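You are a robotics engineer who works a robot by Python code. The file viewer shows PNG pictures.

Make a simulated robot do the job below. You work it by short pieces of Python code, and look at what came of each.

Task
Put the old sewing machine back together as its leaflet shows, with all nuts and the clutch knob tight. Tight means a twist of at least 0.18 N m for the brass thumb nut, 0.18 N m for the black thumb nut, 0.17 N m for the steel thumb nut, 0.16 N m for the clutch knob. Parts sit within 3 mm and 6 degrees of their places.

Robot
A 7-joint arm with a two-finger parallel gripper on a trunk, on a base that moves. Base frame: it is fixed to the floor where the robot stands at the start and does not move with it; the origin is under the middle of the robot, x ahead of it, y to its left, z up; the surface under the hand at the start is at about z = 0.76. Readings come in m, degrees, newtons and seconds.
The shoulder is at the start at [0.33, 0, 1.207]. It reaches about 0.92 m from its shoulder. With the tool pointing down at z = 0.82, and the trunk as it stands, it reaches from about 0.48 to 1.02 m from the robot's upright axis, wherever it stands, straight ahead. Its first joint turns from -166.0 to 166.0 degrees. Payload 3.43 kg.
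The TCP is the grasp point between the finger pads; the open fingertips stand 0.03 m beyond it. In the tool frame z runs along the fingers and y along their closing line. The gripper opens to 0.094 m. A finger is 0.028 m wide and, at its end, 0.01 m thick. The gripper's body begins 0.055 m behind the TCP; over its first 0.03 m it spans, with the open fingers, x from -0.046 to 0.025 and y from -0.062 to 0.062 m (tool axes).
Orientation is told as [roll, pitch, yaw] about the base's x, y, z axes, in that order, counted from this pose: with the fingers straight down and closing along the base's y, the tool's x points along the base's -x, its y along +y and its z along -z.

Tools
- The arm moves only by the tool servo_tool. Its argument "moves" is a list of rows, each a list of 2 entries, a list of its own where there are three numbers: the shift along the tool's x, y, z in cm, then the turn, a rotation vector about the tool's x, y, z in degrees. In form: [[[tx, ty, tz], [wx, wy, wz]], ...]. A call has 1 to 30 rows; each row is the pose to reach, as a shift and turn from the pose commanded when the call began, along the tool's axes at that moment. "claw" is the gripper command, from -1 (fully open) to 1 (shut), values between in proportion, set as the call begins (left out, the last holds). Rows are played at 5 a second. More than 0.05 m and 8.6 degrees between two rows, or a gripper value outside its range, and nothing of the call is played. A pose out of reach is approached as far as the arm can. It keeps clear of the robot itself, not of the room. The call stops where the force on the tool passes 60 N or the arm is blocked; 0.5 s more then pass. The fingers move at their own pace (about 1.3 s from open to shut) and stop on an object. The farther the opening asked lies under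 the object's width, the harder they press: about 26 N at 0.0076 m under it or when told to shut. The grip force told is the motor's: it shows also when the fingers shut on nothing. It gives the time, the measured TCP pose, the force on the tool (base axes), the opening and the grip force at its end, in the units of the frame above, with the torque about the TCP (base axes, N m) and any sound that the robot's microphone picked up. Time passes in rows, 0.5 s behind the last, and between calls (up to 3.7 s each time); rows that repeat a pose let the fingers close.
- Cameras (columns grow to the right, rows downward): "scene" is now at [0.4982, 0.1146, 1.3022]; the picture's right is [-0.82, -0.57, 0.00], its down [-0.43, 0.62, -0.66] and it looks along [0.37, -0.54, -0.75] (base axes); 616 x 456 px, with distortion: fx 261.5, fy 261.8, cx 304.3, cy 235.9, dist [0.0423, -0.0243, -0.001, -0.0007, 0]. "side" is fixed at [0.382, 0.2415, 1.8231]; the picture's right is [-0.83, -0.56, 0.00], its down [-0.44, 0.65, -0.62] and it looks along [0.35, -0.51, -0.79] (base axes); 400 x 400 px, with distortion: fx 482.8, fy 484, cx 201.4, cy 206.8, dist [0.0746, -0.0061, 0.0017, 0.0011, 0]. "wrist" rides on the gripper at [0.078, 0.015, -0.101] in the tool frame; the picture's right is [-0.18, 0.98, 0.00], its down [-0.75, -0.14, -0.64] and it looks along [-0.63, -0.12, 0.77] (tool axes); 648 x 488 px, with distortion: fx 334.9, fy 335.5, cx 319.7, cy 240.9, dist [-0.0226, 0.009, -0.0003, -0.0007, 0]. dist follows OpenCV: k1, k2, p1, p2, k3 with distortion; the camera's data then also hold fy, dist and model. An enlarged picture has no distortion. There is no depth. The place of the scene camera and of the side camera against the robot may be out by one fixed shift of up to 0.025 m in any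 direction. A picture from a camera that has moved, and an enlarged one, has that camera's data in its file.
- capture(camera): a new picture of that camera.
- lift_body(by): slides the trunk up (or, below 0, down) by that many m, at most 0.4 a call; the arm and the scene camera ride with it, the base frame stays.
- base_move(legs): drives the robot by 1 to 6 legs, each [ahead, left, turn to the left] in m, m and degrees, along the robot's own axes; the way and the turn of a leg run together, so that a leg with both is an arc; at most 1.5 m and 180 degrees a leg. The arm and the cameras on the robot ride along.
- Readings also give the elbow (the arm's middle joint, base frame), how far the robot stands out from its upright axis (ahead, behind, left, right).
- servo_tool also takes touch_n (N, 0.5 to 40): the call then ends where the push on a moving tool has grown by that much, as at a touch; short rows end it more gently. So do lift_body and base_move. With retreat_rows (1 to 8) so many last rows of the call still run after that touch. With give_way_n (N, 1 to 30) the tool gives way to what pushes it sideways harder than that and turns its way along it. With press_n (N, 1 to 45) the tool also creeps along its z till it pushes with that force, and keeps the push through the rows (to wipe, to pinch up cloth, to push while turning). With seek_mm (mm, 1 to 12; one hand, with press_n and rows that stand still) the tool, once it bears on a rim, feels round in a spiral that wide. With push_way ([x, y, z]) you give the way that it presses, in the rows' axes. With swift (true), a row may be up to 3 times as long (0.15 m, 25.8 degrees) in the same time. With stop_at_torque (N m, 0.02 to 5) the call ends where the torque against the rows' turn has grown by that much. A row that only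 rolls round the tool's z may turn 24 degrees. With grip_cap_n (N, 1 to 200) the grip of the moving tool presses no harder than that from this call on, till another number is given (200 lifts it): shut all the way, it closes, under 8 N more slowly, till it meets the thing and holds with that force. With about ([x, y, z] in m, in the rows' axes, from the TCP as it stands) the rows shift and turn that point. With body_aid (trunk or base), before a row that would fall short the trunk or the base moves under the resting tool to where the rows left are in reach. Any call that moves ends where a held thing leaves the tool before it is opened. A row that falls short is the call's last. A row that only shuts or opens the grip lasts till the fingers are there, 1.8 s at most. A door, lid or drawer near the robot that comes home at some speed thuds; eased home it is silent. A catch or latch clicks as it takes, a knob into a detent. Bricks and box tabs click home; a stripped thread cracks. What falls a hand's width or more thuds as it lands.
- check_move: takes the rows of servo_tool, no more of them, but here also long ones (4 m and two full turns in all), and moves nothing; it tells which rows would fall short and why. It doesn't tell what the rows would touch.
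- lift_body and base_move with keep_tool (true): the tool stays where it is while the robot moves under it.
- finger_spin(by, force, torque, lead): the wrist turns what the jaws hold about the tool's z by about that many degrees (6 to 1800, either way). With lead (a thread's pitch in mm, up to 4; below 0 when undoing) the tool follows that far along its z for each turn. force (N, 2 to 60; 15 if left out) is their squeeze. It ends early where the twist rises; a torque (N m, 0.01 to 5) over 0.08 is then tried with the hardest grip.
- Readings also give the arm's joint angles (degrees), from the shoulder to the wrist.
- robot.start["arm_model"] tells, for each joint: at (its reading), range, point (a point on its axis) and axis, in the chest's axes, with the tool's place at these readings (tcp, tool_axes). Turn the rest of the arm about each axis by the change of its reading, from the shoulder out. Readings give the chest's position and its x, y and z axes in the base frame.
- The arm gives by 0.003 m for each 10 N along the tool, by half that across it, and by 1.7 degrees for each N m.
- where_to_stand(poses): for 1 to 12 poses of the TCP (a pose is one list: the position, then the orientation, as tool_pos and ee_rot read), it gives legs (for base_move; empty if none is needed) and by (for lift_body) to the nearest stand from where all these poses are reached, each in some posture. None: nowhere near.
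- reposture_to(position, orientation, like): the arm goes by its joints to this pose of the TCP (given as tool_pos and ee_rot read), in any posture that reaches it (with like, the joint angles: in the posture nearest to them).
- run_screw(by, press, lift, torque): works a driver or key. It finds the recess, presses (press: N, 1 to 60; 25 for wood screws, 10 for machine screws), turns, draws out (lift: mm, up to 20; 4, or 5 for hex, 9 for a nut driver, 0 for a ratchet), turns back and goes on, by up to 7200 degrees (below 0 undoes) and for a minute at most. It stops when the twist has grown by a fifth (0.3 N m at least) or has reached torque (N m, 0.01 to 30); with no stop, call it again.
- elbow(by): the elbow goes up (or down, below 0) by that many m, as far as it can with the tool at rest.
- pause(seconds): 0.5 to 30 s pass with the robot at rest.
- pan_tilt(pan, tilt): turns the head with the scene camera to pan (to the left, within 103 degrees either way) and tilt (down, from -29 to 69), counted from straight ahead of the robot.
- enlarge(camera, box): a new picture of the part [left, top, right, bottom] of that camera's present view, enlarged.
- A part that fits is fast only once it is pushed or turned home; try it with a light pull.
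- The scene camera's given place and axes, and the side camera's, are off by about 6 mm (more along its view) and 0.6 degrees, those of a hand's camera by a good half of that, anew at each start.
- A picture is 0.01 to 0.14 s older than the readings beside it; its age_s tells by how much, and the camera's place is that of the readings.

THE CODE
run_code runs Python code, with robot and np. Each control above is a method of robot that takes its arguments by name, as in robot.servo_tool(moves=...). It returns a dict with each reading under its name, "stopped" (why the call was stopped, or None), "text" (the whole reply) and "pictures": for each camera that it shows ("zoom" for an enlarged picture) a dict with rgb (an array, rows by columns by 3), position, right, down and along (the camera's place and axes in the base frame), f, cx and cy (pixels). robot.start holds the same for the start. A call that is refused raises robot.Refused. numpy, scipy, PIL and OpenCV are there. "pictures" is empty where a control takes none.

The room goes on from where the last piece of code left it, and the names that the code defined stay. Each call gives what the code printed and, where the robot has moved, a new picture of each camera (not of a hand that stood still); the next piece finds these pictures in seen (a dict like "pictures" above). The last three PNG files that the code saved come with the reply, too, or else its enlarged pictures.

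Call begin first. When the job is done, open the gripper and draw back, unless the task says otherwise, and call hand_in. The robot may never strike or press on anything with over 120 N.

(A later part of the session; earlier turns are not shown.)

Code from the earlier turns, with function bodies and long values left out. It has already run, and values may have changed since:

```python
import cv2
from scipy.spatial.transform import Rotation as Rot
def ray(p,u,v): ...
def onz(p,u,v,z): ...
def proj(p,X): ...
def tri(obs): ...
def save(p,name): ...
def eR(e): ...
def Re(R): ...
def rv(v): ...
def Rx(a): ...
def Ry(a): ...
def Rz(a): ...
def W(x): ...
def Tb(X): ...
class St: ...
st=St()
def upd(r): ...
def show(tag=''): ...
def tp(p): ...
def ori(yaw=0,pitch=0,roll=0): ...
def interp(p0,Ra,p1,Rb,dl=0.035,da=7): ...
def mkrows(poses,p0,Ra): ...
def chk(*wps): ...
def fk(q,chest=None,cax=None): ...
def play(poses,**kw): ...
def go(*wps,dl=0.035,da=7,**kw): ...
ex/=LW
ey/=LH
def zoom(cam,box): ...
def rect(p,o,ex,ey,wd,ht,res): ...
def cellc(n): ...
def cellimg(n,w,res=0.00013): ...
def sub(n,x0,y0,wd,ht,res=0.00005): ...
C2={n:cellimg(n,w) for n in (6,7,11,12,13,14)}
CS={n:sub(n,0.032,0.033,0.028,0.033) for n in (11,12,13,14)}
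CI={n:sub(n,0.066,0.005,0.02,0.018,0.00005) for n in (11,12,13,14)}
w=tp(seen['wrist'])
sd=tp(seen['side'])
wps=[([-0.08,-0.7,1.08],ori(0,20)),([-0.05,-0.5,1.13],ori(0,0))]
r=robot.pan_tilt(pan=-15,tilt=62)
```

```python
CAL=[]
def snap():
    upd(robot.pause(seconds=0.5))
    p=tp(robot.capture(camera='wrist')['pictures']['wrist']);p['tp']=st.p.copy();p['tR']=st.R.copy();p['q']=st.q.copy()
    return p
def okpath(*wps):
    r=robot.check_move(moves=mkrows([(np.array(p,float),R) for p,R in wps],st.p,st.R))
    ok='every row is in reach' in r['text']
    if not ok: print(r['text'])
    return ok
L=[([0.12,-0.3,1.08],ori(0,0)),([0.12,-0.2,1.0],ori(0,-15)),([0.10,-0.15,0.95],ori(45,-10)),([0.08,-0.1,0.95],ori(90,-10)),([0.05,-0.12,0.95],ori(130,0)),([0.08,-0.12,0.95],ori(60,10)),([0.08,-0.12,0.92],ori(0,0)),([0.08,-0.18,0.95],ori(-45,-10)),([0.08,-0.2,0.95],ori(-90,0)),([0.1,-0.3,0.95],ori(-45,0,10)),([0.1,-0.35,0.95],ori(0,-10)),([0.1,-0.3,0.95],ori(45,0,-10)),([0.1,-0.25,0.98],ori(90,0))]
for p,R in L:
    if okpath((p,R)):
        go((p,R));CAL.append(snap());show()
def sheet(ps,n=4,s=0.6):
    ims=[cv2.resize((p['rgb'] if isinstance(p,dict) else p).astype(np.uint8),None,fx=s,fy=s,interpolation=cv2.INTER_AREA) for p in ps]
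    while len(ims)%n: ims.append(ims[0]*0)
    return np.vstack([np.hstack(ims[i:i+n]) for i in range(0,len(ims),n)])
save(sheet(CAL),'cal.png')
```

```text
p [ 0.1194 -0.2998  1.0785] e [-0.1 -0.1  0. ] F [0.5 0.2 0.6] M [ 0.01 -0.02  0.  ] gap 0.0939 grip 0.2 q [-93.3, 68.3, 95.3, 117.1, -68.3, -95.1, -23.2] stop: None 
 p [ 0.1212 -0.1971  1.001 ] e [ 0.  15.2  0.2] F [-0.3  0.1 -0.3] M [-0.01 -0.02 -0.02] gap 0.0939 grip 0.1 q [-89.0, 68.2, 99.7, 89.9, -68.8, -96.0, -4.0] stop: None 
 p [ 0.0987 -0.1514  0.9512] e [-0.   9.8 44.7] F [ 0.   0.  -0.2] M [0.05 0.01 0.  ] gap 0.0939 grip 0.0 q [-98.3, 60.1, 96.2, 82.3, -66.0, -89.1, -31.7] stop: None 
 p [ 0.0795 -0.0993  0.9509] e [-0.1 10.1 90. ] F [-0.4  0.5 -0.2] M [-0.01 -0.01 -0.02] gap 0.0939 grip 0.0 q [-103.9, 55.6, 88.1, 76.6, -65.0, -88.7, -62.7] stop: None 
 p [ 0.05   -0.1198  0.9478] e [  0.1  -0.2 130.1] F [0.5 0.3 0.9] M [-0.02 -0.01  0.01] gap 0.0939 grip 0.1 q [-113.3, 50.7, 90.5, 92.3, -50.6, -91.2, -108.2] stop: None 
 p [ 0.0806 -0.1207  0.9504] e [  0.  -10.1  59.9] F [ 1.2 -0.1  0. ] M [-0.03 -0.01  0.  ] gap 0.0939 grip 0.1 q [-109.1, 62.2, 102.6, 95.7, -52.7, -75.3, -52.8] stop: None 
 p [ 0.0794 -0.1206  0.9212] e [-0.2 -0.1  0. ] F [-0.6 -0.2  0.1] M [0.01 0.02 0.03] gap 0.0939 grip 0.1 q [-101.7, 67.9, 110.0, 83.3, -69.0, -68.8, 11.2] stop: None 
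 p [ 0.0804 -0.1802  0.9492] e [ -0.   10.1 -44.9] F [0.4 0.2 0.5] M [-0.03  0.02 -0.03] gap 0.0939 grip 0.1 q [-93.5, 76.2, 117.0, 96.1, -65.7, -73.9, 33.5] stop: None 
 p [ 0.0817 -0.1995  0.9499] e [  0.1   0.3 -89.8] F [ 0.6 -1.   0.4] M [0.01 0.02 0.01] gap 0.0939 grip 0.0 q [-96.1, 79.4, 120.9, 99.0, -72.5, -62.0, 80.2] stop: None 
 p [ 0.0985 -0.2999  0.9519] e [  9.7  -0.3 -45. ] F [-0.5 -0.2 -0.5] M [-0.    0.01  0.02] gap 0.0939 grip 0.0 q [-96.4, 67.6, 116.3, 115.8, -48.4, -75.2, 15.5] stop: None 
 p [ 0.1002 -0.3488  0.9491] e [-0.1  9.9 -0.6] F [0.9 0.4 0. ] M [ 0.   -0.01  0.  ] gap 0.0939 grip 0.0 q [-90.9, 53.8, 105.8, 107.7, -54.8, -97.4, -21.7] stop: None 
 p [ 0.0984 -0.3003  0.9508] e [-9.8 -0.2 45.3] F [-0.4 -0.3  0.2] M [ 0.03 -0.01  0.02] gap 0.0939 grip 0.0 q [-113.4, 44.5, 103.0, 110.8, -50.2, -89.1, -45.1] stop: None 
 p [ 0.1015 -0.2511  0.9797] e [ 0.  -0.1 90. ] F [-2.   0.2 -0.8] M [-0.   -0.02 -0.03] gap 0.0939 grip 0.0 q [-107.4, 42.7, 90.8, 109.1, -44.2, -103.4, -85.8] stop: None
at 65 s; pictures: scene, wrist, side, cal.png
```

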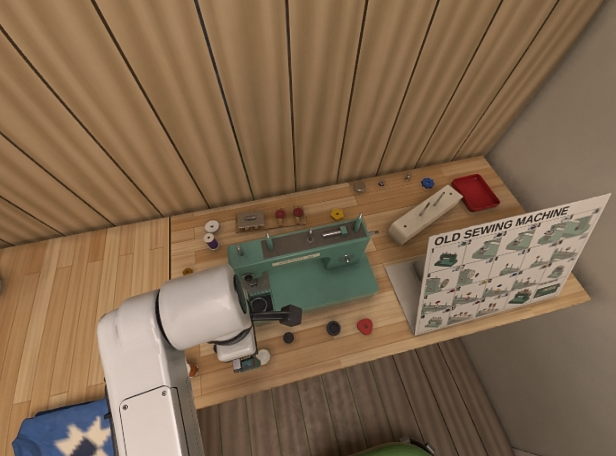

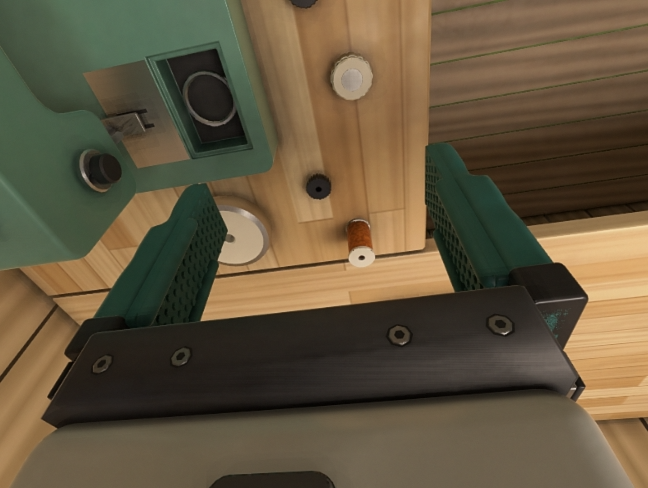

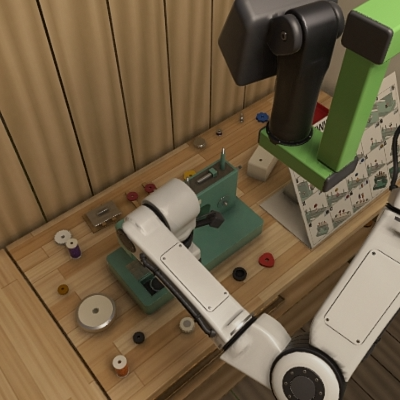

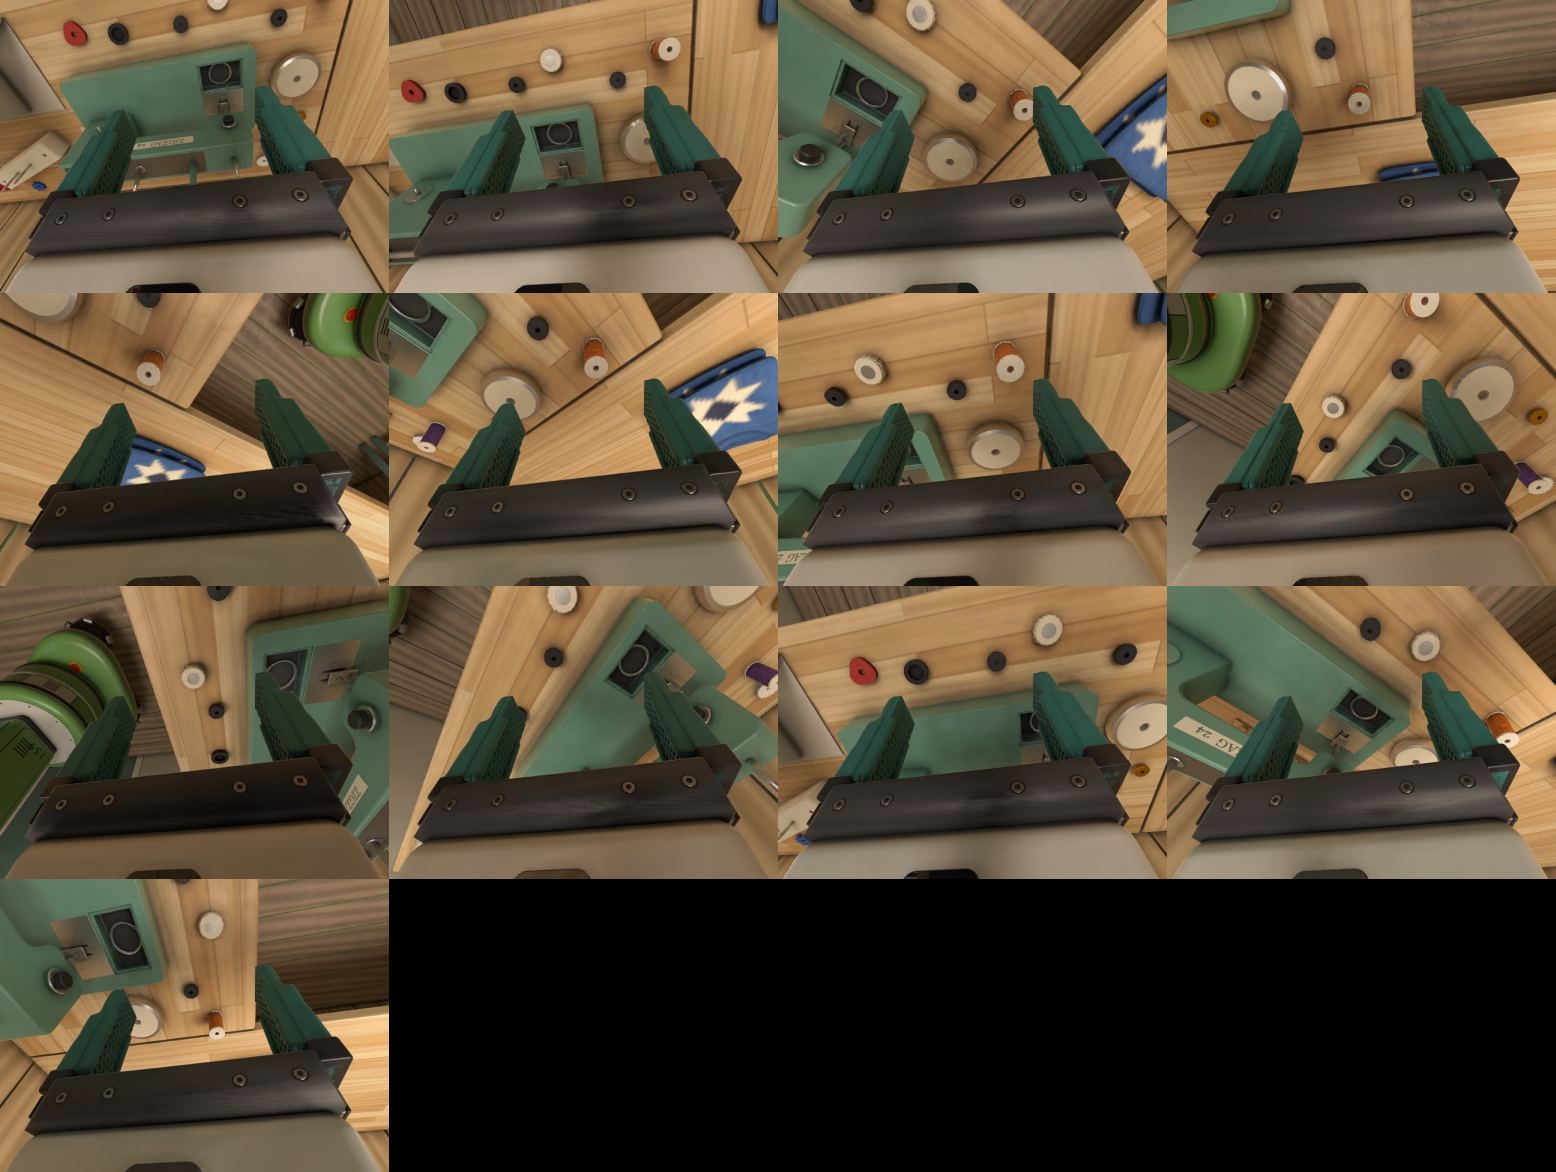

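```python
from scipy.optimize import least_squares
# nominal mount
def camR(p): return np.stack([p['right'],p['down'],p['along']],1)
Mt=np.mean([p['tR'].T@(p['position']-p['tp']) for p in CAL],0)
MR=Rot.from_matrix([p['tR'].T@camR(p) for p in CAL]).mean().as_matrix()
print(Mt,np.std([p['tR'].T@(p['position']-p['tp']) for p in CAL],0),MR)
GM=np.ones((488,648),np.uint8)*255
cv2.fillPoly(GM,[np.array([(0,488),(0,440),(35,415),(60,325),(90,310),(145,225),(190,178),(212,178),(232,225),(208,312),(445,288),(420,210),(420,138),(452,138),(472,170),(495,172),(555,258),(592,285),(592,390),(648,440),(648,488)])],0)
def rectm(p,z,res=0.0005,a0=-0.02,l0=0.02,A=0.36,Lw=0.6):
    nx,ny=int(Lw/res),int(A/res)
    gx,gy=np.meshgrid(np.arange(nx)*res,np.arange(ny)*res)
    X=np.stack([a0+gy,l0-gx,np.full_like(gx,z)],-1)
    uv=proj(p,X.reshape(-1,3)).reshape(ny,nx,2).astype(np.float32)
    ok=((X-p['position'])@p['along']>0.5*np.linalg.norm(X-p['position'],axis=-1))
    im=cv2.remap(p['rgb'].astype(np.uint8),uv[...,0],uv[...,1],cv2.INTER_CUBIC)
    m=(cv2.remap(GM,uv[...,0],uv[...,1],cv2.INTER_NEAREST)>0)&ok
    f=im.astype(float)+1
    wood=(f[...,0]/f[...,1]>1.18)&(f[...,0]/f[...,1]<1.75)&(f[...,1]/f[...,2]>1.25)&(f[...,1]/f[...,2]<2.3)&(f[...,0]>70)
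    m&=cv2.morphologyEx(wood.astype(np.uint8),cv2.MORPH_CLOSE,np.ones((3,3)))>0
    m&=(X[...,0]>0.008)&(X[...,1]<-0.012)
    g=np.log(f.mean(-1)).astype(np.float32)
    g=cv2.GaussianBlur(g,(0,0),1.0)-cv2.GaussianBlur(g,(0,0),6)
    return im,g,m,X
RS=[rectm(p,0.76) for p in CAL]
save(sheet([r[0]*r[2][...,None] for r in RS],4,0.33),'r.png')
```

```text
[ 0.0779  0.0152 -0.1019] [0.0013 0.0009 0.0009] [[-0.1846 -0.7536 -0.6309]
 [ 0.9828 -0.1419 -0.1182]
 [-0.0004 -0.6418  0.7668]]
at 65 s; pictures: r.png
```

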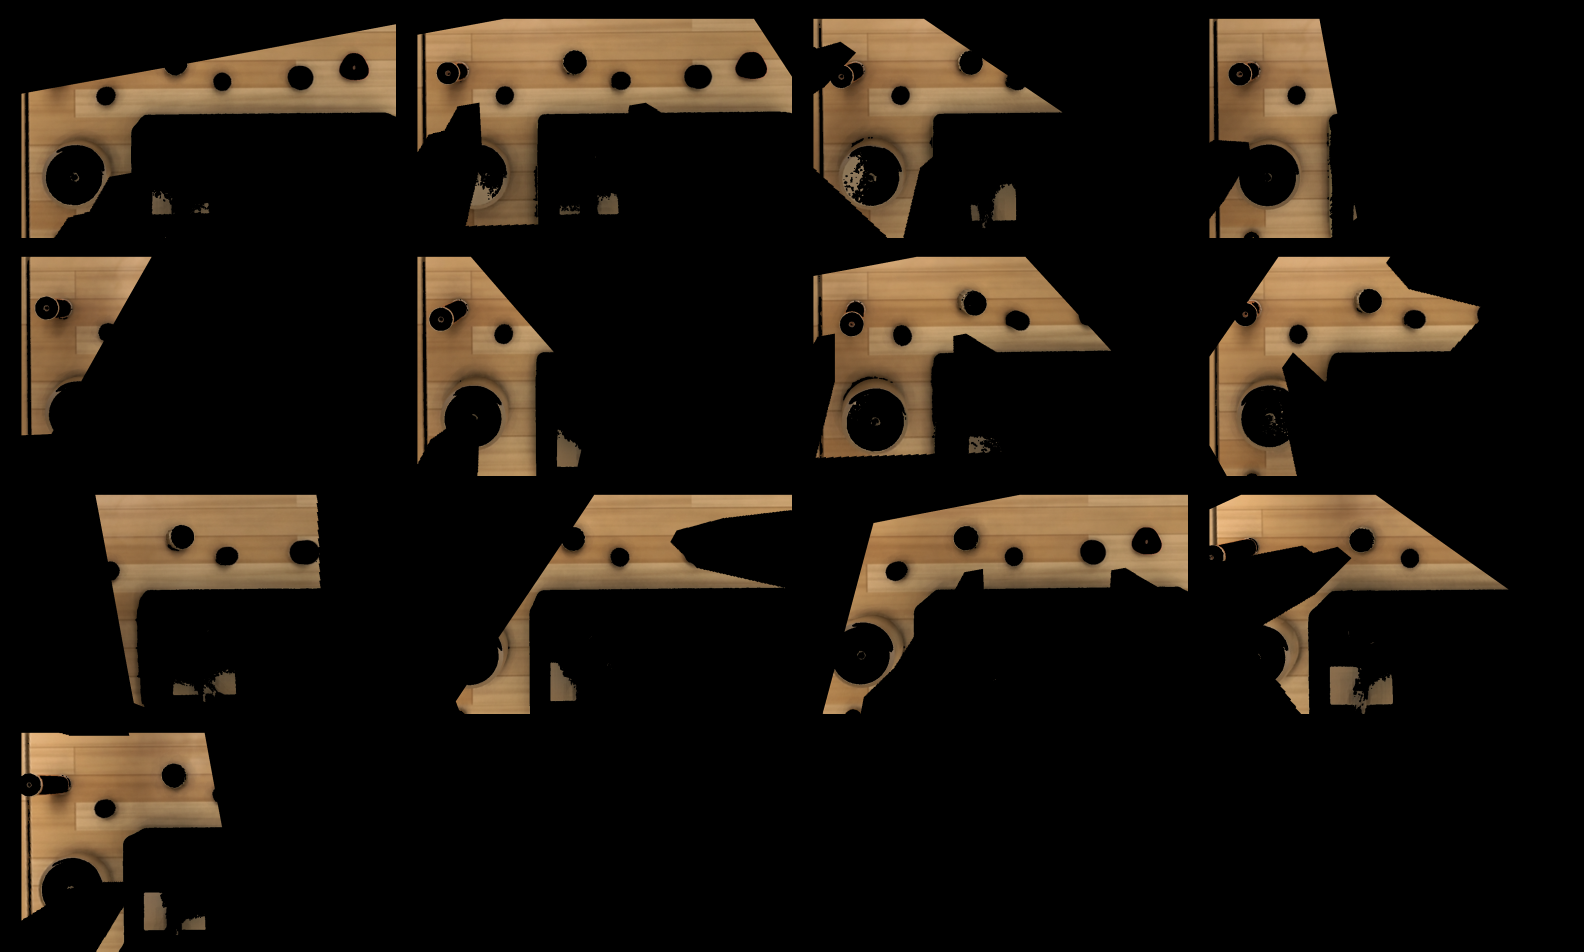

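```python
for i in range(4):
    r=robot.pause(seconds=0.5);c=robot.capture(camera='wrist')
    p=c['pictures']['wrist']
    print(r['tool_pos'],r['ee_rot'],p['position'],p['along'],eR(r['ee_rot']).T@(p['position']-np.array(r['tool_pos'])),r['joint angles'],r['chest position'])
print(c.keys(),c['text'])
for p in CAL: print(p['tR'].T@(p['position']-p['tp']), np.degrees(Rot.from_matrix(MR.T@p['tR'].T@camR(p)).as_rotvec()).round(2), (fk(p['q'])[0]-p['tp'])*1000)
```

```text
[0.6996, -0.1629, 0.9797] [0.0, -0.1, 74.9] [ 0.6649 -0.2328  1.0819] [ 0.2788  0.5804 -0.7651] [ 0.0763  0.0153 -0.1023] [-107.4, 42.7, 90.8, 109.1, -44.2, -103.4, -85.8] [0.3606, -0.3163, 1.4068]
[0.6996, -0.1629, 0.9796] [0.0, -0.1, 74.9] [ 0.6649 -0.2328  1.0819] [ 0.2787  0.5803 -0.7652] [ 0.0763  0.0153 -0.1024] [-107.4, 42.7, 90.8, 109.1, -44.2, -103.4, -85.8] [0.3606, -0.3163, 1.4068]
[0.6996, -0.1629, 0.9797] [0.0, -0.1, 74.9] [ 0.6649 -0.2328  1.0819] [ 0.2787  0.5804 -0.7651] [ 0.0763  0.0153 -0.1023] [-107.4, 42.7, 90.8, 109.1, -44.2, -103.4, -85.8] [0.3606, -0.3163, 1.4068]
[0.6996, -0.1629, 0.9797] [0.0, -0.1, 74.9] [ 0.6649 -0.2328  1.0819] [ 0.2787  0.5803 -0.7652] [ 0.0763  0.0153 -0.1023] [-107.4, 42.7, 90.8, 109.1, -44.2, -103.4, -85.8] [0.3606, -0.3163, 1.4068]
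dict_keys(['stopped', 'text', 'taken', 'pictures']) taken
[ 0.0775  0.0162 -0.1023] [-0.01  0.06 -0.05] [-0.3311  0.1538 -0.3638]
[ 0.0793  0.0153 -0.1022] [-0.11  0.01  0.12] [-1.0404 -0.0838 -0.1476]
[ 0.0764  0.0153 -0.101 ] [ 0.09  0.05 -0.04] [0.0562 0.0629 0.6235]
[ 0.0768  0.0148 -0.1021] [0.01 0.09 0.11] [-0.3273 -0.932   0.6744]
[ 0.0769  0.0136 -0.1033] [-0.02  0.02 -0.08] [ 0.4877 -0.9617  1.3191]
[ 0.0775  0.016  -0.1021] [-0.08 -0.07 -0.06] [-0.5531 -0.7045 -0.4141]
[ 0.0775  0.0164 -0.1002] [0.05 0.07 0.05] [ 0.0727  0.3192 -1.0255]
[ 0.0788  0.0159 -0.1026] [-0.04 -0.06 -0.02] [-0.277   0.3002 -1.7944]
[ 0.0789  0.0138 -0.1025] [-0.08 -0.1   0.12] [-1.3091 -0.4521  0.3591]
[ 0.08    0.0152 -0.1008] [ 0.01 -0.09  0.07] [-1.2684 -0.2461 -0.3327]
[ 0.0804  0.016  -0.1007] [ 0.11 -0.01 -0.2 ] [-1.769  -0.7971 -0.438 ]
[ 0.0767  0.0145 -0.102 ] [ 0.12 -0.01  0.05] [ 0.0073 -0.9837 -0.9576]
[ 0.0763  0.0152 -0.1023] [-0.05  0.04 -0.06] [-1.298  -0.4221 -0.627 ]
at 67 s; pictures: scene, wrist, side
```

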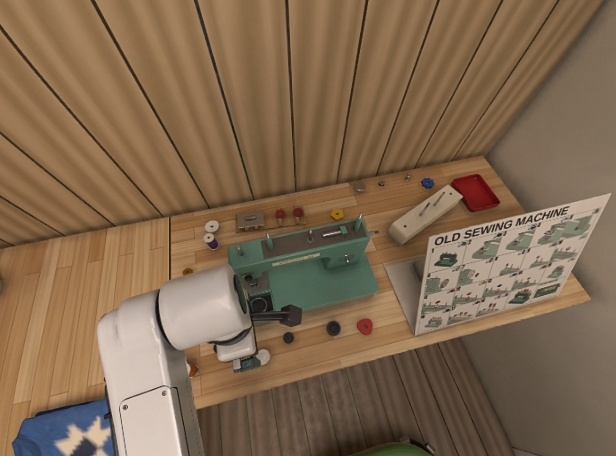

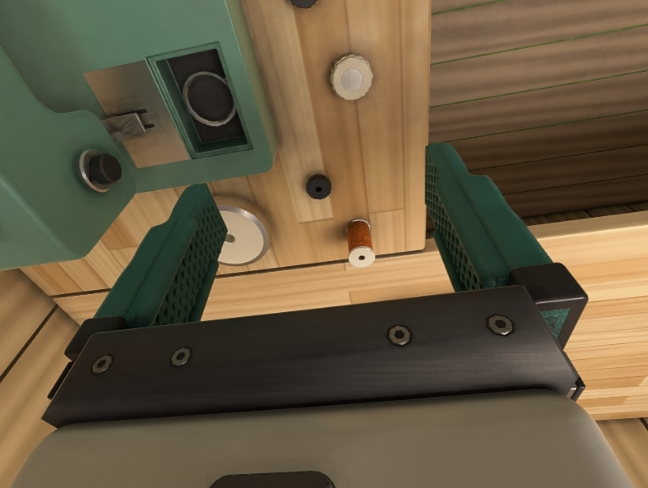

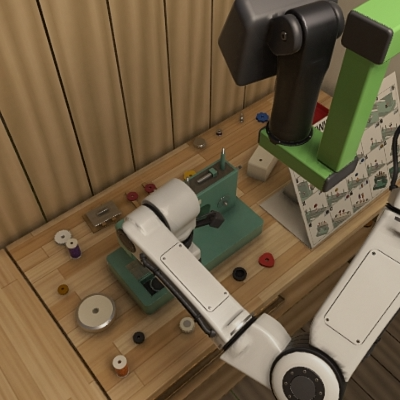

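```python
def tracks(PS,RS,res=0.0005,h=24,s=14):
    ms=[cv2.erode(r[2].astype(np.uint8),np.ones((2*h+7,2*h+7)))>0 for r in RS]
    cand=[]
    for i,r in enumerate(RS):
        g=cv2.GaussianBlur(r[1],(0,0),1.0)
        e=cv2.cornerMinEigenVal(g,2*h-9,3)*ms[i]
        mx=cv2.dilate(e,np.ones((21,21)))
        ys,xs=np.nonzero((e==mx)&(e>0))
        cand+=[(e[y,x],i,y,x) for y,x in zip(ys,xs)]
    cand.sort(reverse=True);used=[];T=[]
    H,Wd=RS[0][1].shape
    for e,i,y,x in cand:
        if any(abs(y-yy)<16 and abs(x-xx)<16 for yy,xx in used): continue
        if y<h+s or x<h+s or y>=H-h-s-1 or x>=Wd-h-s-1: continue
        t=RS[i][1][y-h:y+h+1,x-h:x+h+1];ob=[(i,proj(PS[i],RS[i][3][y,x]))]
        for j,r in enumerate(RS):
            if j==i or not ms[j][y,x]: continue
            c=cv2.matchTemplate(r[1][y-h-s:y+h+s+1,x-h-s:x+h+s+1],t,cv2.TM_CCOEFF_NORMED)
            _,m,_,(u,v)=cv2.minMaxLoc(c)
            if m<0.7 or min(u,v)<3 or max(u,v)>2*s-3: continue
            cxx=2*c[v,u]-c[v,u-2]-c[v,u+2];cyy=2*c[v,u]-c[v-2,u]-c[v+2,u]
            if min(cxx,cyy)<0.03: continue
            du=0.5*(c[v,u+1]-c[v,u-1])/(2*c[v,u]-c[v,u-1]-c[v,u+1]);dv=0.5*(c[v+1,u]-c[v-1,u])/(2*c[v,u]-c[v-1,u]-c[v+1,u])
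            X=RS[i][3][y,x]+np.array([(v-s+dv)*res,-(u-s+du)*res,0])
            ob.append((j,proj(PS[j],X)))
        if len(ob)>=3: T.append((RS[i][3][y,x].copy(),ob));used.append((y,x))
    return T
T=tracks(CAL,RS);print(len(T),[len(o) for X,o in T]);print(np.bincount([j for X,o in T for j,uv in o]))
im=RS[1][0].copy()
for X,o in T: cv2.circle(im,(int((0.02-X[1])/0.0005),int((X[0]+0.02)/0.0005)),4,(0,0,255),1)
save(im,'r.png')
```

```text
67 [3, 4, 4, 4, 9, 3, 3, 7, 6, 3, 3, 9, 3, 3, 9, 3, 9, 4, 3, 3, 3, 4, 3, 4, 4, 6, 3, 4, 6, 3, 3, 7, 5, 3, 4, 3, 5, 3, 3, 4, 3, 3, 3, 3, 3, 3, 4, 3, 3, 3, 3, 3, 3, 3, 3, 3, 3, 3, 3, 4, 4, 4, 3, 3, 4, 4, 3]
[21 37 19 20 11 20 21 22 16 11 27 14 23]
at 67 s; pictures: r.png
```

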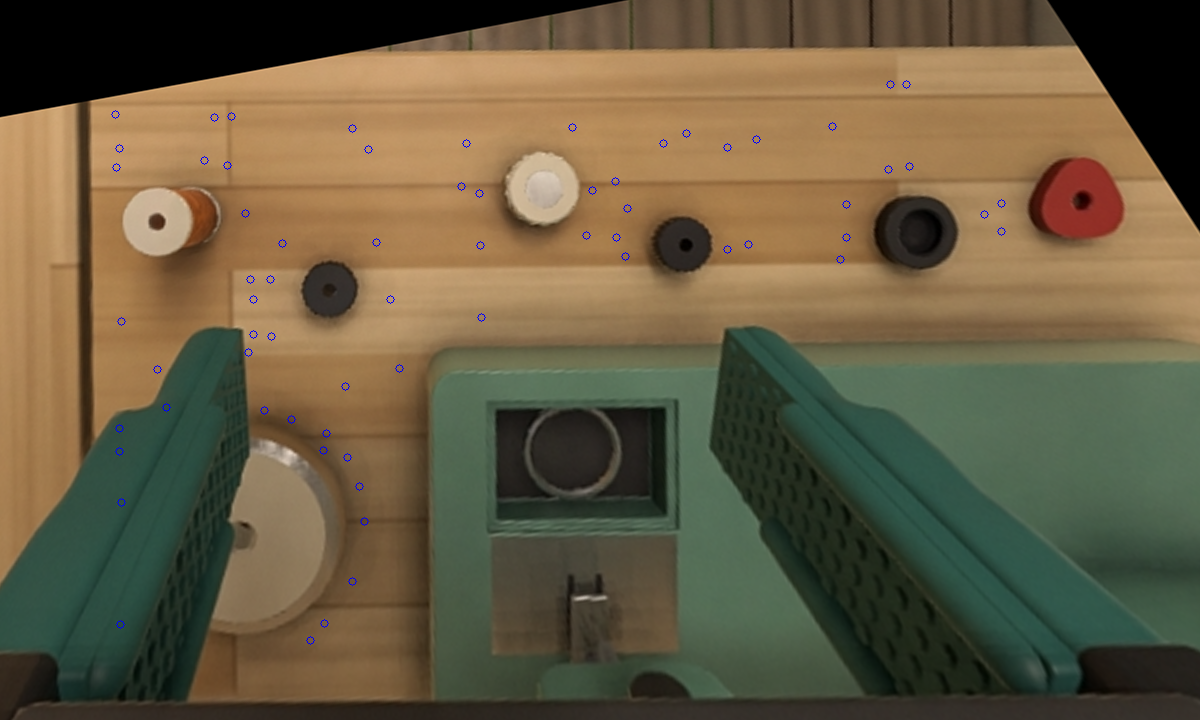

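```python
def f0(px,py,z):
    X=np.array([-0.02+py*0.0005,0.02-px*0.0005,0.76]);o=CAL[1]['position'];return o+(X-o)*(z-o[2])/(0.76-o[2])
FE=dict(J1=(f0(230,103,.76),.010),J2=(f0(230,187,.76),.007),J3=(f0(233,270,.76),.012),J4=(f0(897,95,.76),.012),J5=(f0(897,182,.76),.006),J6=(f0(237,607+14,.76),.008),
 n1=(f0(330,289,.771),.007),n2=(f0(685,244,.771),.007),dial=(f0(545,189,.778),.011),red=(f0(1082,200,.768),.008),wheel=(f0(243,536,.782),.010),spool=(f0(157,221,.81),.009),
 c1=(f0(493,654,.805),.008),c2=(f0(677,653,.805),.008),c3=(f0(491,536,.805),.006),c4=(f0(677,532,.805),.006),c5=(f0(488,402,.805),.005),c6=(f0(678,400,.805),.005))
del FE['J6']
def patch(p,X,r,res=0.00025,ex=(0,-1,0),ey=(-1,0,0)):
    n=int(round(r/res));ex=np.array(ex,float);ey=np.array(ey,float)
    return rect(p,np.array(X)-n*res*(ex+ey),ex,ey,(2*n+1.01)*res,(2*n+1.01)*res,res)
def vis(p,X,r):
    c=np.array(X)+np.array([[r,r,0],[r,-r,0],[-r,r,0],[-r,-r,0],[0,0,0]])
    if ((c-p['position'])@p['along']<0.6*np.linalg.norm(c-p['position'],axis=1)).any(): return False
    uv=proj(p,c).round().astype(int)
    if (uv<1).any() or (uv[:,0]>646).any() or (uv[:,1]>486).any(): return False
    return GM[uv[:,1],uv[:,0]].all()
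def track(PS,X,r,s=0.006,res=0.00025,thr=0.75):
    js=[j for j,p in enumerate(PS) if vis(p,X,r)]
    if len(js)<2: return []
    sc=[-(PS[j]['position']-X)[2]/np.linalg.norm(PS[j]['position']-X)**1.3 for j in js];i=js[int(np.argmin(sc))]
    t=patch(PS[i],X,r).astype(np.float32);ob=[(i,proj(PS[i],X))]
    for j in js:
        if j==i: continue
        c=cv2.matchTemplate(patch(PS[j],X,r+s).astype(np.float32),t,cv2.TM_CCOEFF_NORMED);n=c.shape[0]//2
        _,m,_,(u,v)=cv2.minMaxLoc(c)
        if m<thr or min(u,v)<1 or max(u,v)>2*n-1: continue
        du=0.5*(c[v,u+1]-c[v,u-1])/(2*c[v,u]-c[v,u-1]-c[v,u+1]);dv=0.5*(c[v+1,u]-c[v-1,u])/(2*c[v,u]-c[v-1,u]-c[v+1,u])
        ob.append((j,proj(PS[j],X+np.array([-(v-n+dv)*res,-(u-n+du)*res,0]))))
    return ob
def fused(p):
    "tool pose from reading, camera data and joints"
    Rc=camR(p)@MR.T;pc=p['position']-Rc@Mt0
    R=Rot.from_matrix([Rc,p['tR']]).mean().as_matrix()
    return (pc+p['tp'])/2,R
Mt0=np.array([0.078,0.015,-0.1015])
def setcam(p,tp_,tR_,mt,mr):
    q=dict(p);Rc=tR_@mr;q['position']=tp_+tR_@mt;q['right'],q['down'],q['along']=Rc[:,0],Rc[:,1],Rc[:,2];return q
def BA(PS,OB,X0,sp=0.0005,sr=0.06,x0=None):
    n=len(PS);F=[fused(p) for p in PS];names=list(OB)
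    def cams(x):
        mt=Mt0+x[:3]*1e-3;mr=MR@rv(x[3:6])
        return [setcam(PS[j],F[j][0]+x[6+6*j:9+6*j]*1e-3,rv(x[9+6*j:12+6*j])@F[j][1],mt,mr) for j in range(n)]
    byc=[[(k,uv) for k,nm in enumerate(names) for jj,uv in OB[nm] if jj==j] for j in range(n)]
    def res(x):
        cs=cams(x);P=x[6+6*n:].reshape(-1,3)*1e-3;o=[]
        for j in range(n):
            if byc[j]: o.append(((proj(cs[j],P[[k for k,uv in byc[j]]]).reshape(-1,2)-np.array([uv for k,uv in byc[j]]))/0.25).ravel())
        d=x[6:6+6*n].reshape(n,6);o.append((d[:,:3]/(sp*1e3)).ravel());o.append((d[:,3:]/sr).ravel());o.append(x[:3]/4);o.append(x[3:6]/0.5)
        return np.concatenate(o)
    x=np.concatenate([np.zeros(6+6*n),np.array([X0[k] for k in names]).ravel()*1e3])
    s=least_squares(res,x,loss='soft_l1',f_scale=2)
    cov=np.linalg.inv(s.jac.T@s.jac)
    nr=len(s.fun)-6*n-6
    print('rms px',np.sqrt(np.mean(s.fun[:nr]**2))*.25,'med',np.median(abs(s.fun[:nr]))*.25,'mount',s.x[:6].round(2),'+-',np.sqrt(np.diag(cov))[:6].round(2))
    return s.x,cams(s.x),dict(zip(names,s.x[6+6*n:].reshape(-1,3)*1e-3))
PS=CAL;XF={k:v[0] for k,v in FE.items()}
for it in range(3):
    OB={k:track(PS,XF[k],FE[k][1],s=0.006 if it==0 else 0.002) for k in FE};OB={k:o for k,o in OB.items() if len(o)>=3}
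    print({k:len(o) for k,o in OB.items()})
    x,PS,XN=BA(CAL,OB,XF);XF.update(XN)
for k in XN: print(k,XN[k])
print(x[6:6+6*13].reshape(-1,6).round(2))
```

```text
{'J1': 6, 'J2': 9, 'J3': 8, 'J4': 4, 'J5': 4, 'n1': 9, 'n2': 8, 'dial': 5, 'red': 3, 'wheel': 6, 'spool': 6, 'c1': 6, 'c2': 5, 'c3': 4, 'c4': 5, 'c5': 9, 'c6': 7}
rms px 0.3676685620445734 med 0.069352678935104 mount [ 1.17  2.69  0.67 -0.27 -0.38 -0.38] +- [0.35 0.34 1.17 0.06 0.08 0.1 ]
{'J1': 6, 'J2': 9, 'J3': 7, 'J4': 4, 'J5': 4, 'n1': 9, 'n2': 8, 'dial': 5, 'red': 3, 'wheel': 6, 'spool': 6, 'c1': 6, 'c2': 6, 'c3': 5, 'c4': 5, 'c5': 8, 'c6': 6}
rms px 0.10905782337655057 med 0.06314787790408616 mount [ 1.14  2.67  0.72 -0.26 -0.38 -0.37] +- [0.35 0.33 1.17 0.06 0.08 0.09]
{'J1': 6, 'J2': 9, 'J3': 7, 'J4': 4, 'J5': 4, 'n1': 9, 'n2': 8, 'dial': 5, 'red': 3, 'wheel': 6, 'spool': 6, 'c1': 6, 'c2': 6, 'c3': 5, 'c4': 5, 'c5': 8, 'c6': 6}
rms px 0.10857626456723432 med 0.06159238044422466 mount [ 1.15  2.68  0.73 -0.26 -0.38 -0.37] +- [0.35 0.33 1.17 0.06 0.08 0.09]
J1 [ 0.0313 -0.0968  0.7601]
J2 [ 0.0722 -0.0959  0.7602]
J3 [ 0.1138 -0.097   0.7606]
J4 [ 0.0297 -0.4293  0.7609]
J5 [ 0.0732 -0.4294  0.7604]
n1 [ 0.1218 -0.1473  0.7745]
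n2 [ 0.1011 -0.3192  0.7746]
dial [ 0.0755 -0.2502  0.7787]
red [ 0.0823 -0.5162  0.7663]
wheel [ 0.2367 -0.1076  0.7836]
spool [ 0.0848 -0.0763  0.8141]
c1 [ 0.273  -0.2202  0.8105]
c2 [ 0.2729 -0.3034  0.8106]
c3 [ 0.2231 -0.2196  0.8098]
c4 [ 0.2217 -0.3032  0.8095]
c5 [ 0.167  -0.2186  0.807 ]
c6 [ 0.1656 -0.3037  0.8095]
[[-0.27  0.36 -0.03  0.02  0.02 -0.01]
 [-0.19  0.24  0.09  0.07  0.02 -0.03]
 [ 0.27  0.16  0.76 -0.01 -0.03  0.01]
 [-0.34 -0.3  -0.18 -0.01  0.02 -0.01]
 [ 0.3   0.1   0.11  0.01 -0.02  0.  ]
 [ 0.27 -0.27  0.56 -0.02 -0.04 -0.  ]
 [-0.4   0.28 -0.14 -0.    0.02  0.05]
 [ 0.03  0.12 -0.45  0.01  0.01  0.  ]
 [-0.28 -0.25 -0.09 -0.04  0.05 -0.  ]
 [ 0.03 -0.17  0.46 -0.   -0.02 -0.02]
 [ 0.43 -0.22 -0.06 -0.01 -0.03  0.04]
 [ 0.36 -0.05 -0.55  0.01 -0.01 -0.09]
 [-0.19 -0.   -0.37 -0.02  0.02  0.03]]
at 67 s; pictures: none, as the robot has not moved
```

```python
MtC=Mt0+x[:3]*1e-3;MRC=MR@rv(x[3:6])
def snap(pause=False):
    if pause: upd(robot.pause(seconds=0.5))
    p=tp(robot.capture(camera='wrist')['pictures']['wrist']);p['tp']=st.p.copy();p['tR']=st.R.copy();p['q']=st.q.copy()
    a,R=fused(p);q=setcam(p,a,R,MtC,MRC);q['fp']=a;q['fR']=R;q['raw']=p;q['cp']=st.cp.copy();q['cR']=st.cR.copy()
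    return q
def zm(w,box):
    z=dict(robot.enlarge(camera='wrist',box=[int(round(b)) for b in box])['pictures']['zoom'])
    for k in('position','right','down','along','fp','fR'): z[k]=w[k]
    return z
def zat(w,X,r):
    uv=proj(w,X);d=np.linalg.norm(np.array(X)-w['position']);cs=((np.array(X)-w['position'])@w['along'])/d
    h=max(r/d*335/cs**1.5,20)
    return zm(w,[max(0,uv[0]-h),max(0,uv[1]-h),min(648,uv[0]+h),min(488,uv[1]+h)])
def toolcam(w):
    "the same picture with camera data in the tool frame"
    return setcam(w,np.zeros(3),np.eye(3),MtC,MRC)
st.cp=st.p.copy();st.cR=st.R.copy()
def resync():
    st.cp=st.p.copy();st.cR=st.R.copy()
def play(poses,**kw):
    r=None
    while poses:
        ch,poses=poses[:30],poses[30:]
        r=upd(robot.servo_tool(moves=mkrows(ch,st.cp,st.cR),**kw))
        st.cp,st.cR=ch[-1][0].copy(),ch[-1][1].copy()
        if r['stopped']: print('STOPPED',r['stopped']);resync();break
        if 'press_n' in kw or 'give_way_n' in kw: resync()
        elif np.linalg.norm(st.p-ch[-1][0])>0.008: print('SHORT',r['text']);resync();break
    return r
def go(*wps,dl=0.035,da=7,hold=0,**kw):
    ps=[];p,R=st.cp,st.cR
    for w in wps:
        p1=np.array(w[0],float);R1=w[1] if w[1] is not None else R
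        ps+=interp(p,R,p1,R1,dl,da);p,R=p1,R1
    return play(ps+[ps[-1]]*hold,**kw)
def loc(w,feats=None,verbose=True):
    "true tool pose from known features, using the calibrated pictures as templates"
    ob=[]
    for k in (feats or XN):
        X=XN[k];r=FE[k][1]
        if not vis(w,X,r): continue
        i,uv=OB[k][0];ref=PS[i];Xr=onz(ref,uv[0],uv[1],X[2])
        t=patch(ref,Xr,r).astype(np.float32);res=0.00025
        c=cv2.matchTemplate(patch(w,X,r+0.003).astype(np.float32),t,cv2.TM_CCOEFF_NORMED);n=c.shape[0]//2
        _,m,_,(u,v)=cv2.minMaxLoc(c)
        if m<0.75 or min(u,v)<1 or max(u,v)>2*n-1: continue
        du=0.5*(c[v,u+1]-c[v,u-1])/(2*c[v,u]-c[v,u-1]-c[v,u+1]);dv=0.5*(c[v+1,u]-c[v-1,u])/(2*c[v,u]-c[v-1,u]-c[v+1,u])
        ob.append((X,proj(w,X+np.array([-(v-n+dv)*res,-(u-n+du)*res,0]))))
    def cam(x): return setcam(w,w['fp']+x[:3]*1e-3,rv(x[3:])@w['fR'],MtC,MRC)
    s=least_squares(lambda x:np.concatenate([((proj(cam(x),[o[0] for o in ob]).reshape(-1,2)-[o[1] for o in ob])/0.2).ravel(),x[:3]/0.5,x[3:]/0.06]),np.zeros(6),loss='soft_l1',f_scale=2)
    q=cam(s.x);q['fp']=w['fp']+s.x[:3]*1e-3;q['fR']=rv(s.x[3:])@w['fR'];q['n']=len(ob)
    return q
def dr(Ra,Rb): return np.degrees(Rot.from_matrix(Ra@Rb.T).as_rotvec())
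P0=np.array([0.13,-0.2,0.98])
for d in [(0,0,0),(0.02,0,0),(0,0,0),(0,0.03,0),(0,0,0),(0,0,-0.03),(0,0,0),(0.001,0,0),(0.002,0,0),(0.002,0.001,0),(0.002,0.001,-0.001),(0,0,0)]:
    go((P0+d,ori(0,-10)));w=snap();v=loc(w);w2=snap(True);v2=loc(w2)
    print(d,v['n'],'true-cmd',((v['fp']-st.cp)*1e3).round(2),dr(v['fR'],st.cR).round(2),'later',((v2['fp']-st.cp)*1e3).round(2),dr(v2['fR'],st.cR).round(2),'fused-true',((w['fp']-v['fp'])*1e3).round(2),'fk',((fk(st.q)[0]-v2['fp'])*1e3).round(2))
z1=zm(w,[160,160,260,260]);z2=zm(w,[400,125,500,225])
save(np.hstack([z1['rgb'],z2['rgb']]),'f.png');print(z1['rgb'].shape)
```

```text
(0, 0, 0) 12 true-cmd [-1.07  1.3  -0.76] [-0.28  0.05 -0.11] later [-1.01  1.28 -0.7 ] [-0.22 -0.02  0.06] fused-true [-0.07  0.05 -1.31] fk [-1.01 -0.88 -0.52]
(0.02, 0, 0) 10 true-cmd [ 0.98  0.4  -2.05] [-0.25  0.07  0.07] later [ 0.89  0.5  -2.08] [-0.22 -0.01  0.06] fused-true [ 0.35 -0.86  0.01] fk [-1.27 -0.88 -0.68]
(0, 0, 0) 12 true-cmd [ 0.42  1.48 -1.26] [-0.18 -0.09  0.06] later [ 0.16  0.83 -0.55] [-0.22 -0.04  0.07] fused-true [ 0.07  0.14 -0.25] fk [-1.04 -0.59 -0.59]
(0, 0.03, 0) 12 true-cmd [-0.64  1.87 -0.38] [-0.33 -0.04  0.03] later [-0.63  1.95 -0.4 ] [-0.22 -0.06  0.06] fused-true [ 0.08  0.19 -0.1 ] fk [-0.82 -0.38 -0.62]
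(0, 0, 0) 12 true-cmd [-1.55  1.47 -0.62] [-0.18 -0.06  0.07] later [-1.3   1.27 -0.59] [-0.26 -0.05  0.07] fused-true [-0.05  0.79 -0.45] fk [-0.51 -0.48  0.6 ]
(0, 0, -0.03) 9 true-cmd [0.1  0.52 0.08] [-0.25 -0.06  0.07] later [0.11 0.73 0.1 ] [-0.22 -0.09  0.08] fused-true [ 0.02 -0.13 -0.1 ] fk [ 0.08 -0.46  0.53]
(0, 0, 0) 12 true-cmd [-0.49  1.66 -0.84] [-0.12 -0.1   0.07] later [-0.45  1.74 -1.22] [-0.2  -0.    0.08] fused-true [ 0.45 -0.01 -0.48] fk [-0.56  0.03  0.21]
(0.001, 0, 0) 12 true-cmd [-0.39  1.63 -1.65] [-0.22  0.    0.08] later [-0.33  1.61 -1.69] [-0.21 -0.01  0.08] fused-true [-0.08  0.1  -0.28] fk [-0.54  0.31  0.7 ]
(0.002, 0, 0) 12 true-cmd [-0.59  0.55 -1.06] [-0.21 -0.05  0.07] later [-0.64  0.5  -1.02] [-0.2  -0.05  0.07] fused-true [-0.51  0.01 -0.31] fk [-0.01  0.12  0.85]
(0.002, 0.001, 0) 12 true-cmd [-1.21  0.84 -0.32] [-0.19 -0.05  0.08] later [-1.09  0.96 -0.68] [-0.2  -0.05  0.08] fused-true [ 0.05  0.29 -0.01] fk [-0.21 -0.31  0.25]
(0.002, 0.001, -0.001) 12 true-cmd [-1.25  0.15 -1.03] [-0.22 -0.04  0.08] later [-1.21  0.17 -1.09] [-0.21 -0.05  0.08] fused-true [-0.   -1.02 -0.37] fk [-0.14 -0.19  0.51]
(0, 0, 0) 12 true-cmd [-1.17  0.8  -0.44] [-0.21 -0.08  0.07] later [-1.18  0.78 -0.41] [-0.2  -0.05  0.08] fused-true [-0.62  0.17 -0.14] fk [-0.04 -0.1   1.01]
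(488, 648, 3)
at 83 s; pictures: scene, wrist, side, f.png
```

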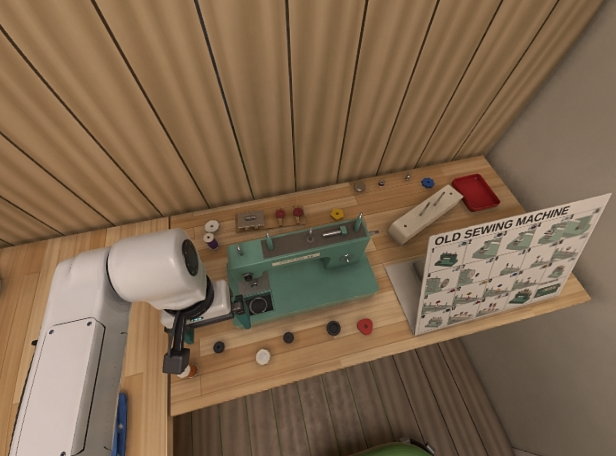

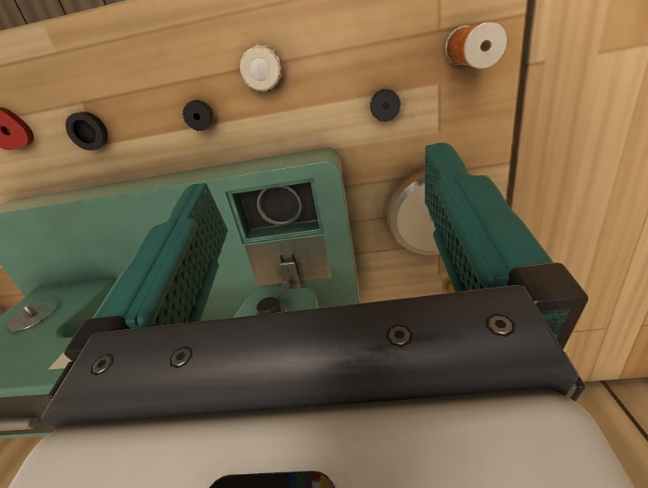

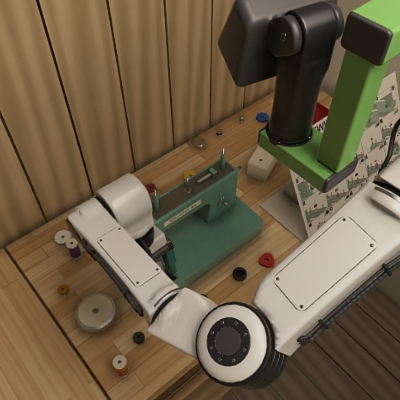

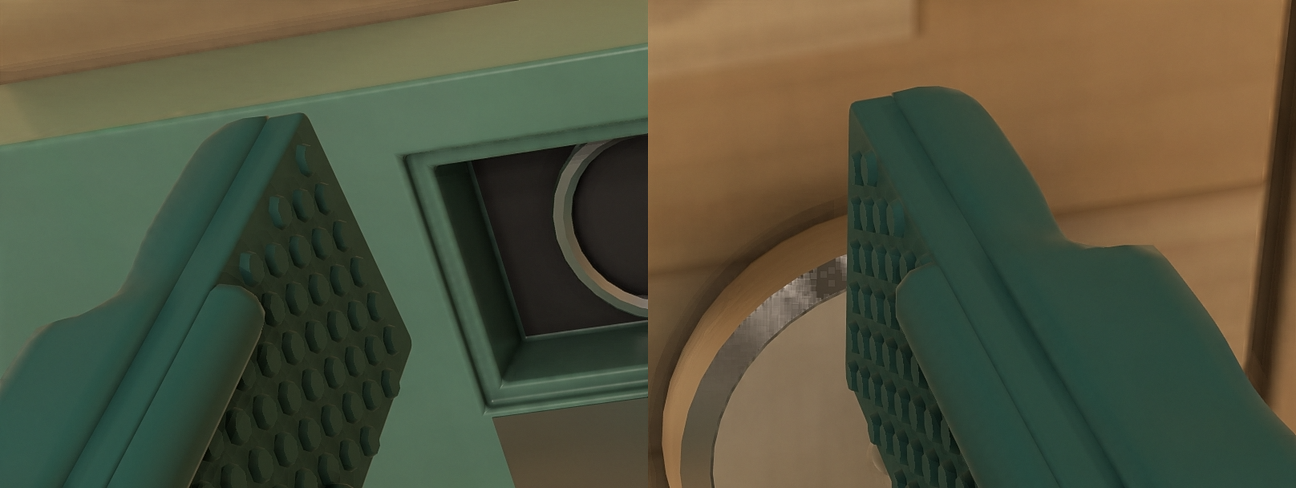

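```python
def onpl(p,u,v,n,d):
    o,r=ray(p,u,v);n=np.array(n,float);return o+r*(d-o@n)/(r@n)
t1=toolcam(z1);t2=toolcam(z2)
for u,v in[(305,113),(411,343),(262,308)]: print(onpl(t1,u,v,[0,1,0],-0.047))
for u,v in[(850-648,103),(847-648,386),(897-648,290)]: print(onpl(t2,u,v,[0,1,0],0.047))
SUR=[]
L=[([0.15,-0.25,1.09],ori(0,0)),([0.27,-0.15,1.09],ori(0,0)),([0.36,-0.15,1.09],ori(0,0)),([0.38,-0.33,1.09],ori(0,0)),([0.38,-0.5,1.09],ori(0,0)),([0.38,-0.7,1.09],ori(0,0)),([0.38,-0.72,1.09],ori(-60,0)),([0.35,-0.55,1.09],ori(-90,0)),([0.33,-0.35,1.09],ori(-90,0))]
for p,R in L:
    if okpath((p,R)):
        go((p,R));SUR.append(snap());show();print(Tb(st.r['elbow']))
save(sheet(SUR,3,0.8),'cal.png')
```

```text
[ 0.0139 -0.047   0.0285]
[-0.0131 -0.047   0.0284]
[ 0.0081 -0.047   0.0066]
[0.0167 0.047  0.0235]
[-0.0105  0.047   0.0227]
[0.0088 0.047  0.0075]
 p [ 0.1472 -0.2519  1.0889] e [-0.2  0.1  0.1] F [-0.3 -0.4 -0.4] M [-0.03  0.    0.  ] gap 0.0939 grip 0.0 q [-92.0, 66.2, 88.3, 108.1, -67.9, -98.6, -13.6] stop: None 
[-0.1662 -0.1478  1.2588]
 p [ 0.2682 -0.1497  1.0899] e [-0.4  0.   0.2] F [ 0.  -0.8  0.8] M [-0.02 -0.01  0.02] gap 0.0939 grip 0.1 q [-75.1, 71.0, 80.5, 71.5, -69.4, -92.7, 6.1] stop: None 
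[-0.061  -0.1543  1.2918]
 p [ 0.3596 -0.1498  1.0898] e [-0.4  0.1  0.1] F [-0.6 -0.4  0.1] M [0.02 0.04 0.03] gap 0.0939 grip 0.0 q [-57.9, 73.7, 75.2, 46.4, -68.4, -89.3, 13.9] stop: None 
[ 0.0326 -0.1992  1.3123]
 p [ 0.3802 -0.332   1.0878] e [-0.3  0.   0.2] F [-0.9  0.1 -0.6] M [0.05 0.   0.  ] gap 0.0939 grip 0.0 q [-50.7, 71.0, 78.1, 65.2, -68.0, -92.3, -11.7] stop: None 
[ 0.0649 -0.2355  1.2928]
 p [ 0.3784 -0.4966  1.0908] e [-0.3  0.   0.2] F [-0.  -0.2 -0.3] M [-0.   -0.02  0.01] gap 0.0939 grip 0.0 q [-37.5, 69.7, 78.4, 72.2, -67.2, -94.1, -31.4] stop: None 
[ 0.1127 -0.2998  1.2859]
 p [ 0.3801 -0.6958  1.0895] e [-0.3  0.1  0.2] F [-0.3 -0.1 -0.1] M [-0.01  0.02  0.01] gap 0.0939 grip 0.1 q [-12.5, 70.8, 75.4, 61.0, -66.4, -92.7, -45.0] stop: None 
[ 0.1656 -0.4423  1.2925]
 p [ 0.3817 -0.7193  1.0899] e [  0.   -0.1 -60. ] F [ 0.2 -0.8  0.1] M [ 0.   -0.01 -0.02] gap 0.0939 grip 0.0 q [-9.2, 73.7, 79.7, 57.3, -70.9, -89.5, 13.8] stop: None 
[ 0.1722 -0.4623  1.309 ]
 p [ 0.3497 -0.5521  1.0894] e [ -0.3  -0.1 -90.2] F [ 0.7 -0.3 -0.2] M [-0.01  0.04 -0.02] gap 0.0939 grip 0.0 q [-35.2, 73.1, 86.1, 78.6, -73.0, -90.5, 48.1] stop: None 
[ 0.1241 -0.3091  1.3047]
 p [ 0.3277 -0.3521  1.0866] e [ -0.3  -0.2 -90.2] F [-0.2 -0.5  0.2] M [-0.05  0.02  0.  ] gap 0.0939 grip 0.2 q [-57.9, 73.8, 87.5, 80.5, -73.9, -89.9, 68.6] stop: None 
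[ 0.0323 -0.2028  1.3038]
at 97 s; pictures: scene, wrist, side, cal.png
```

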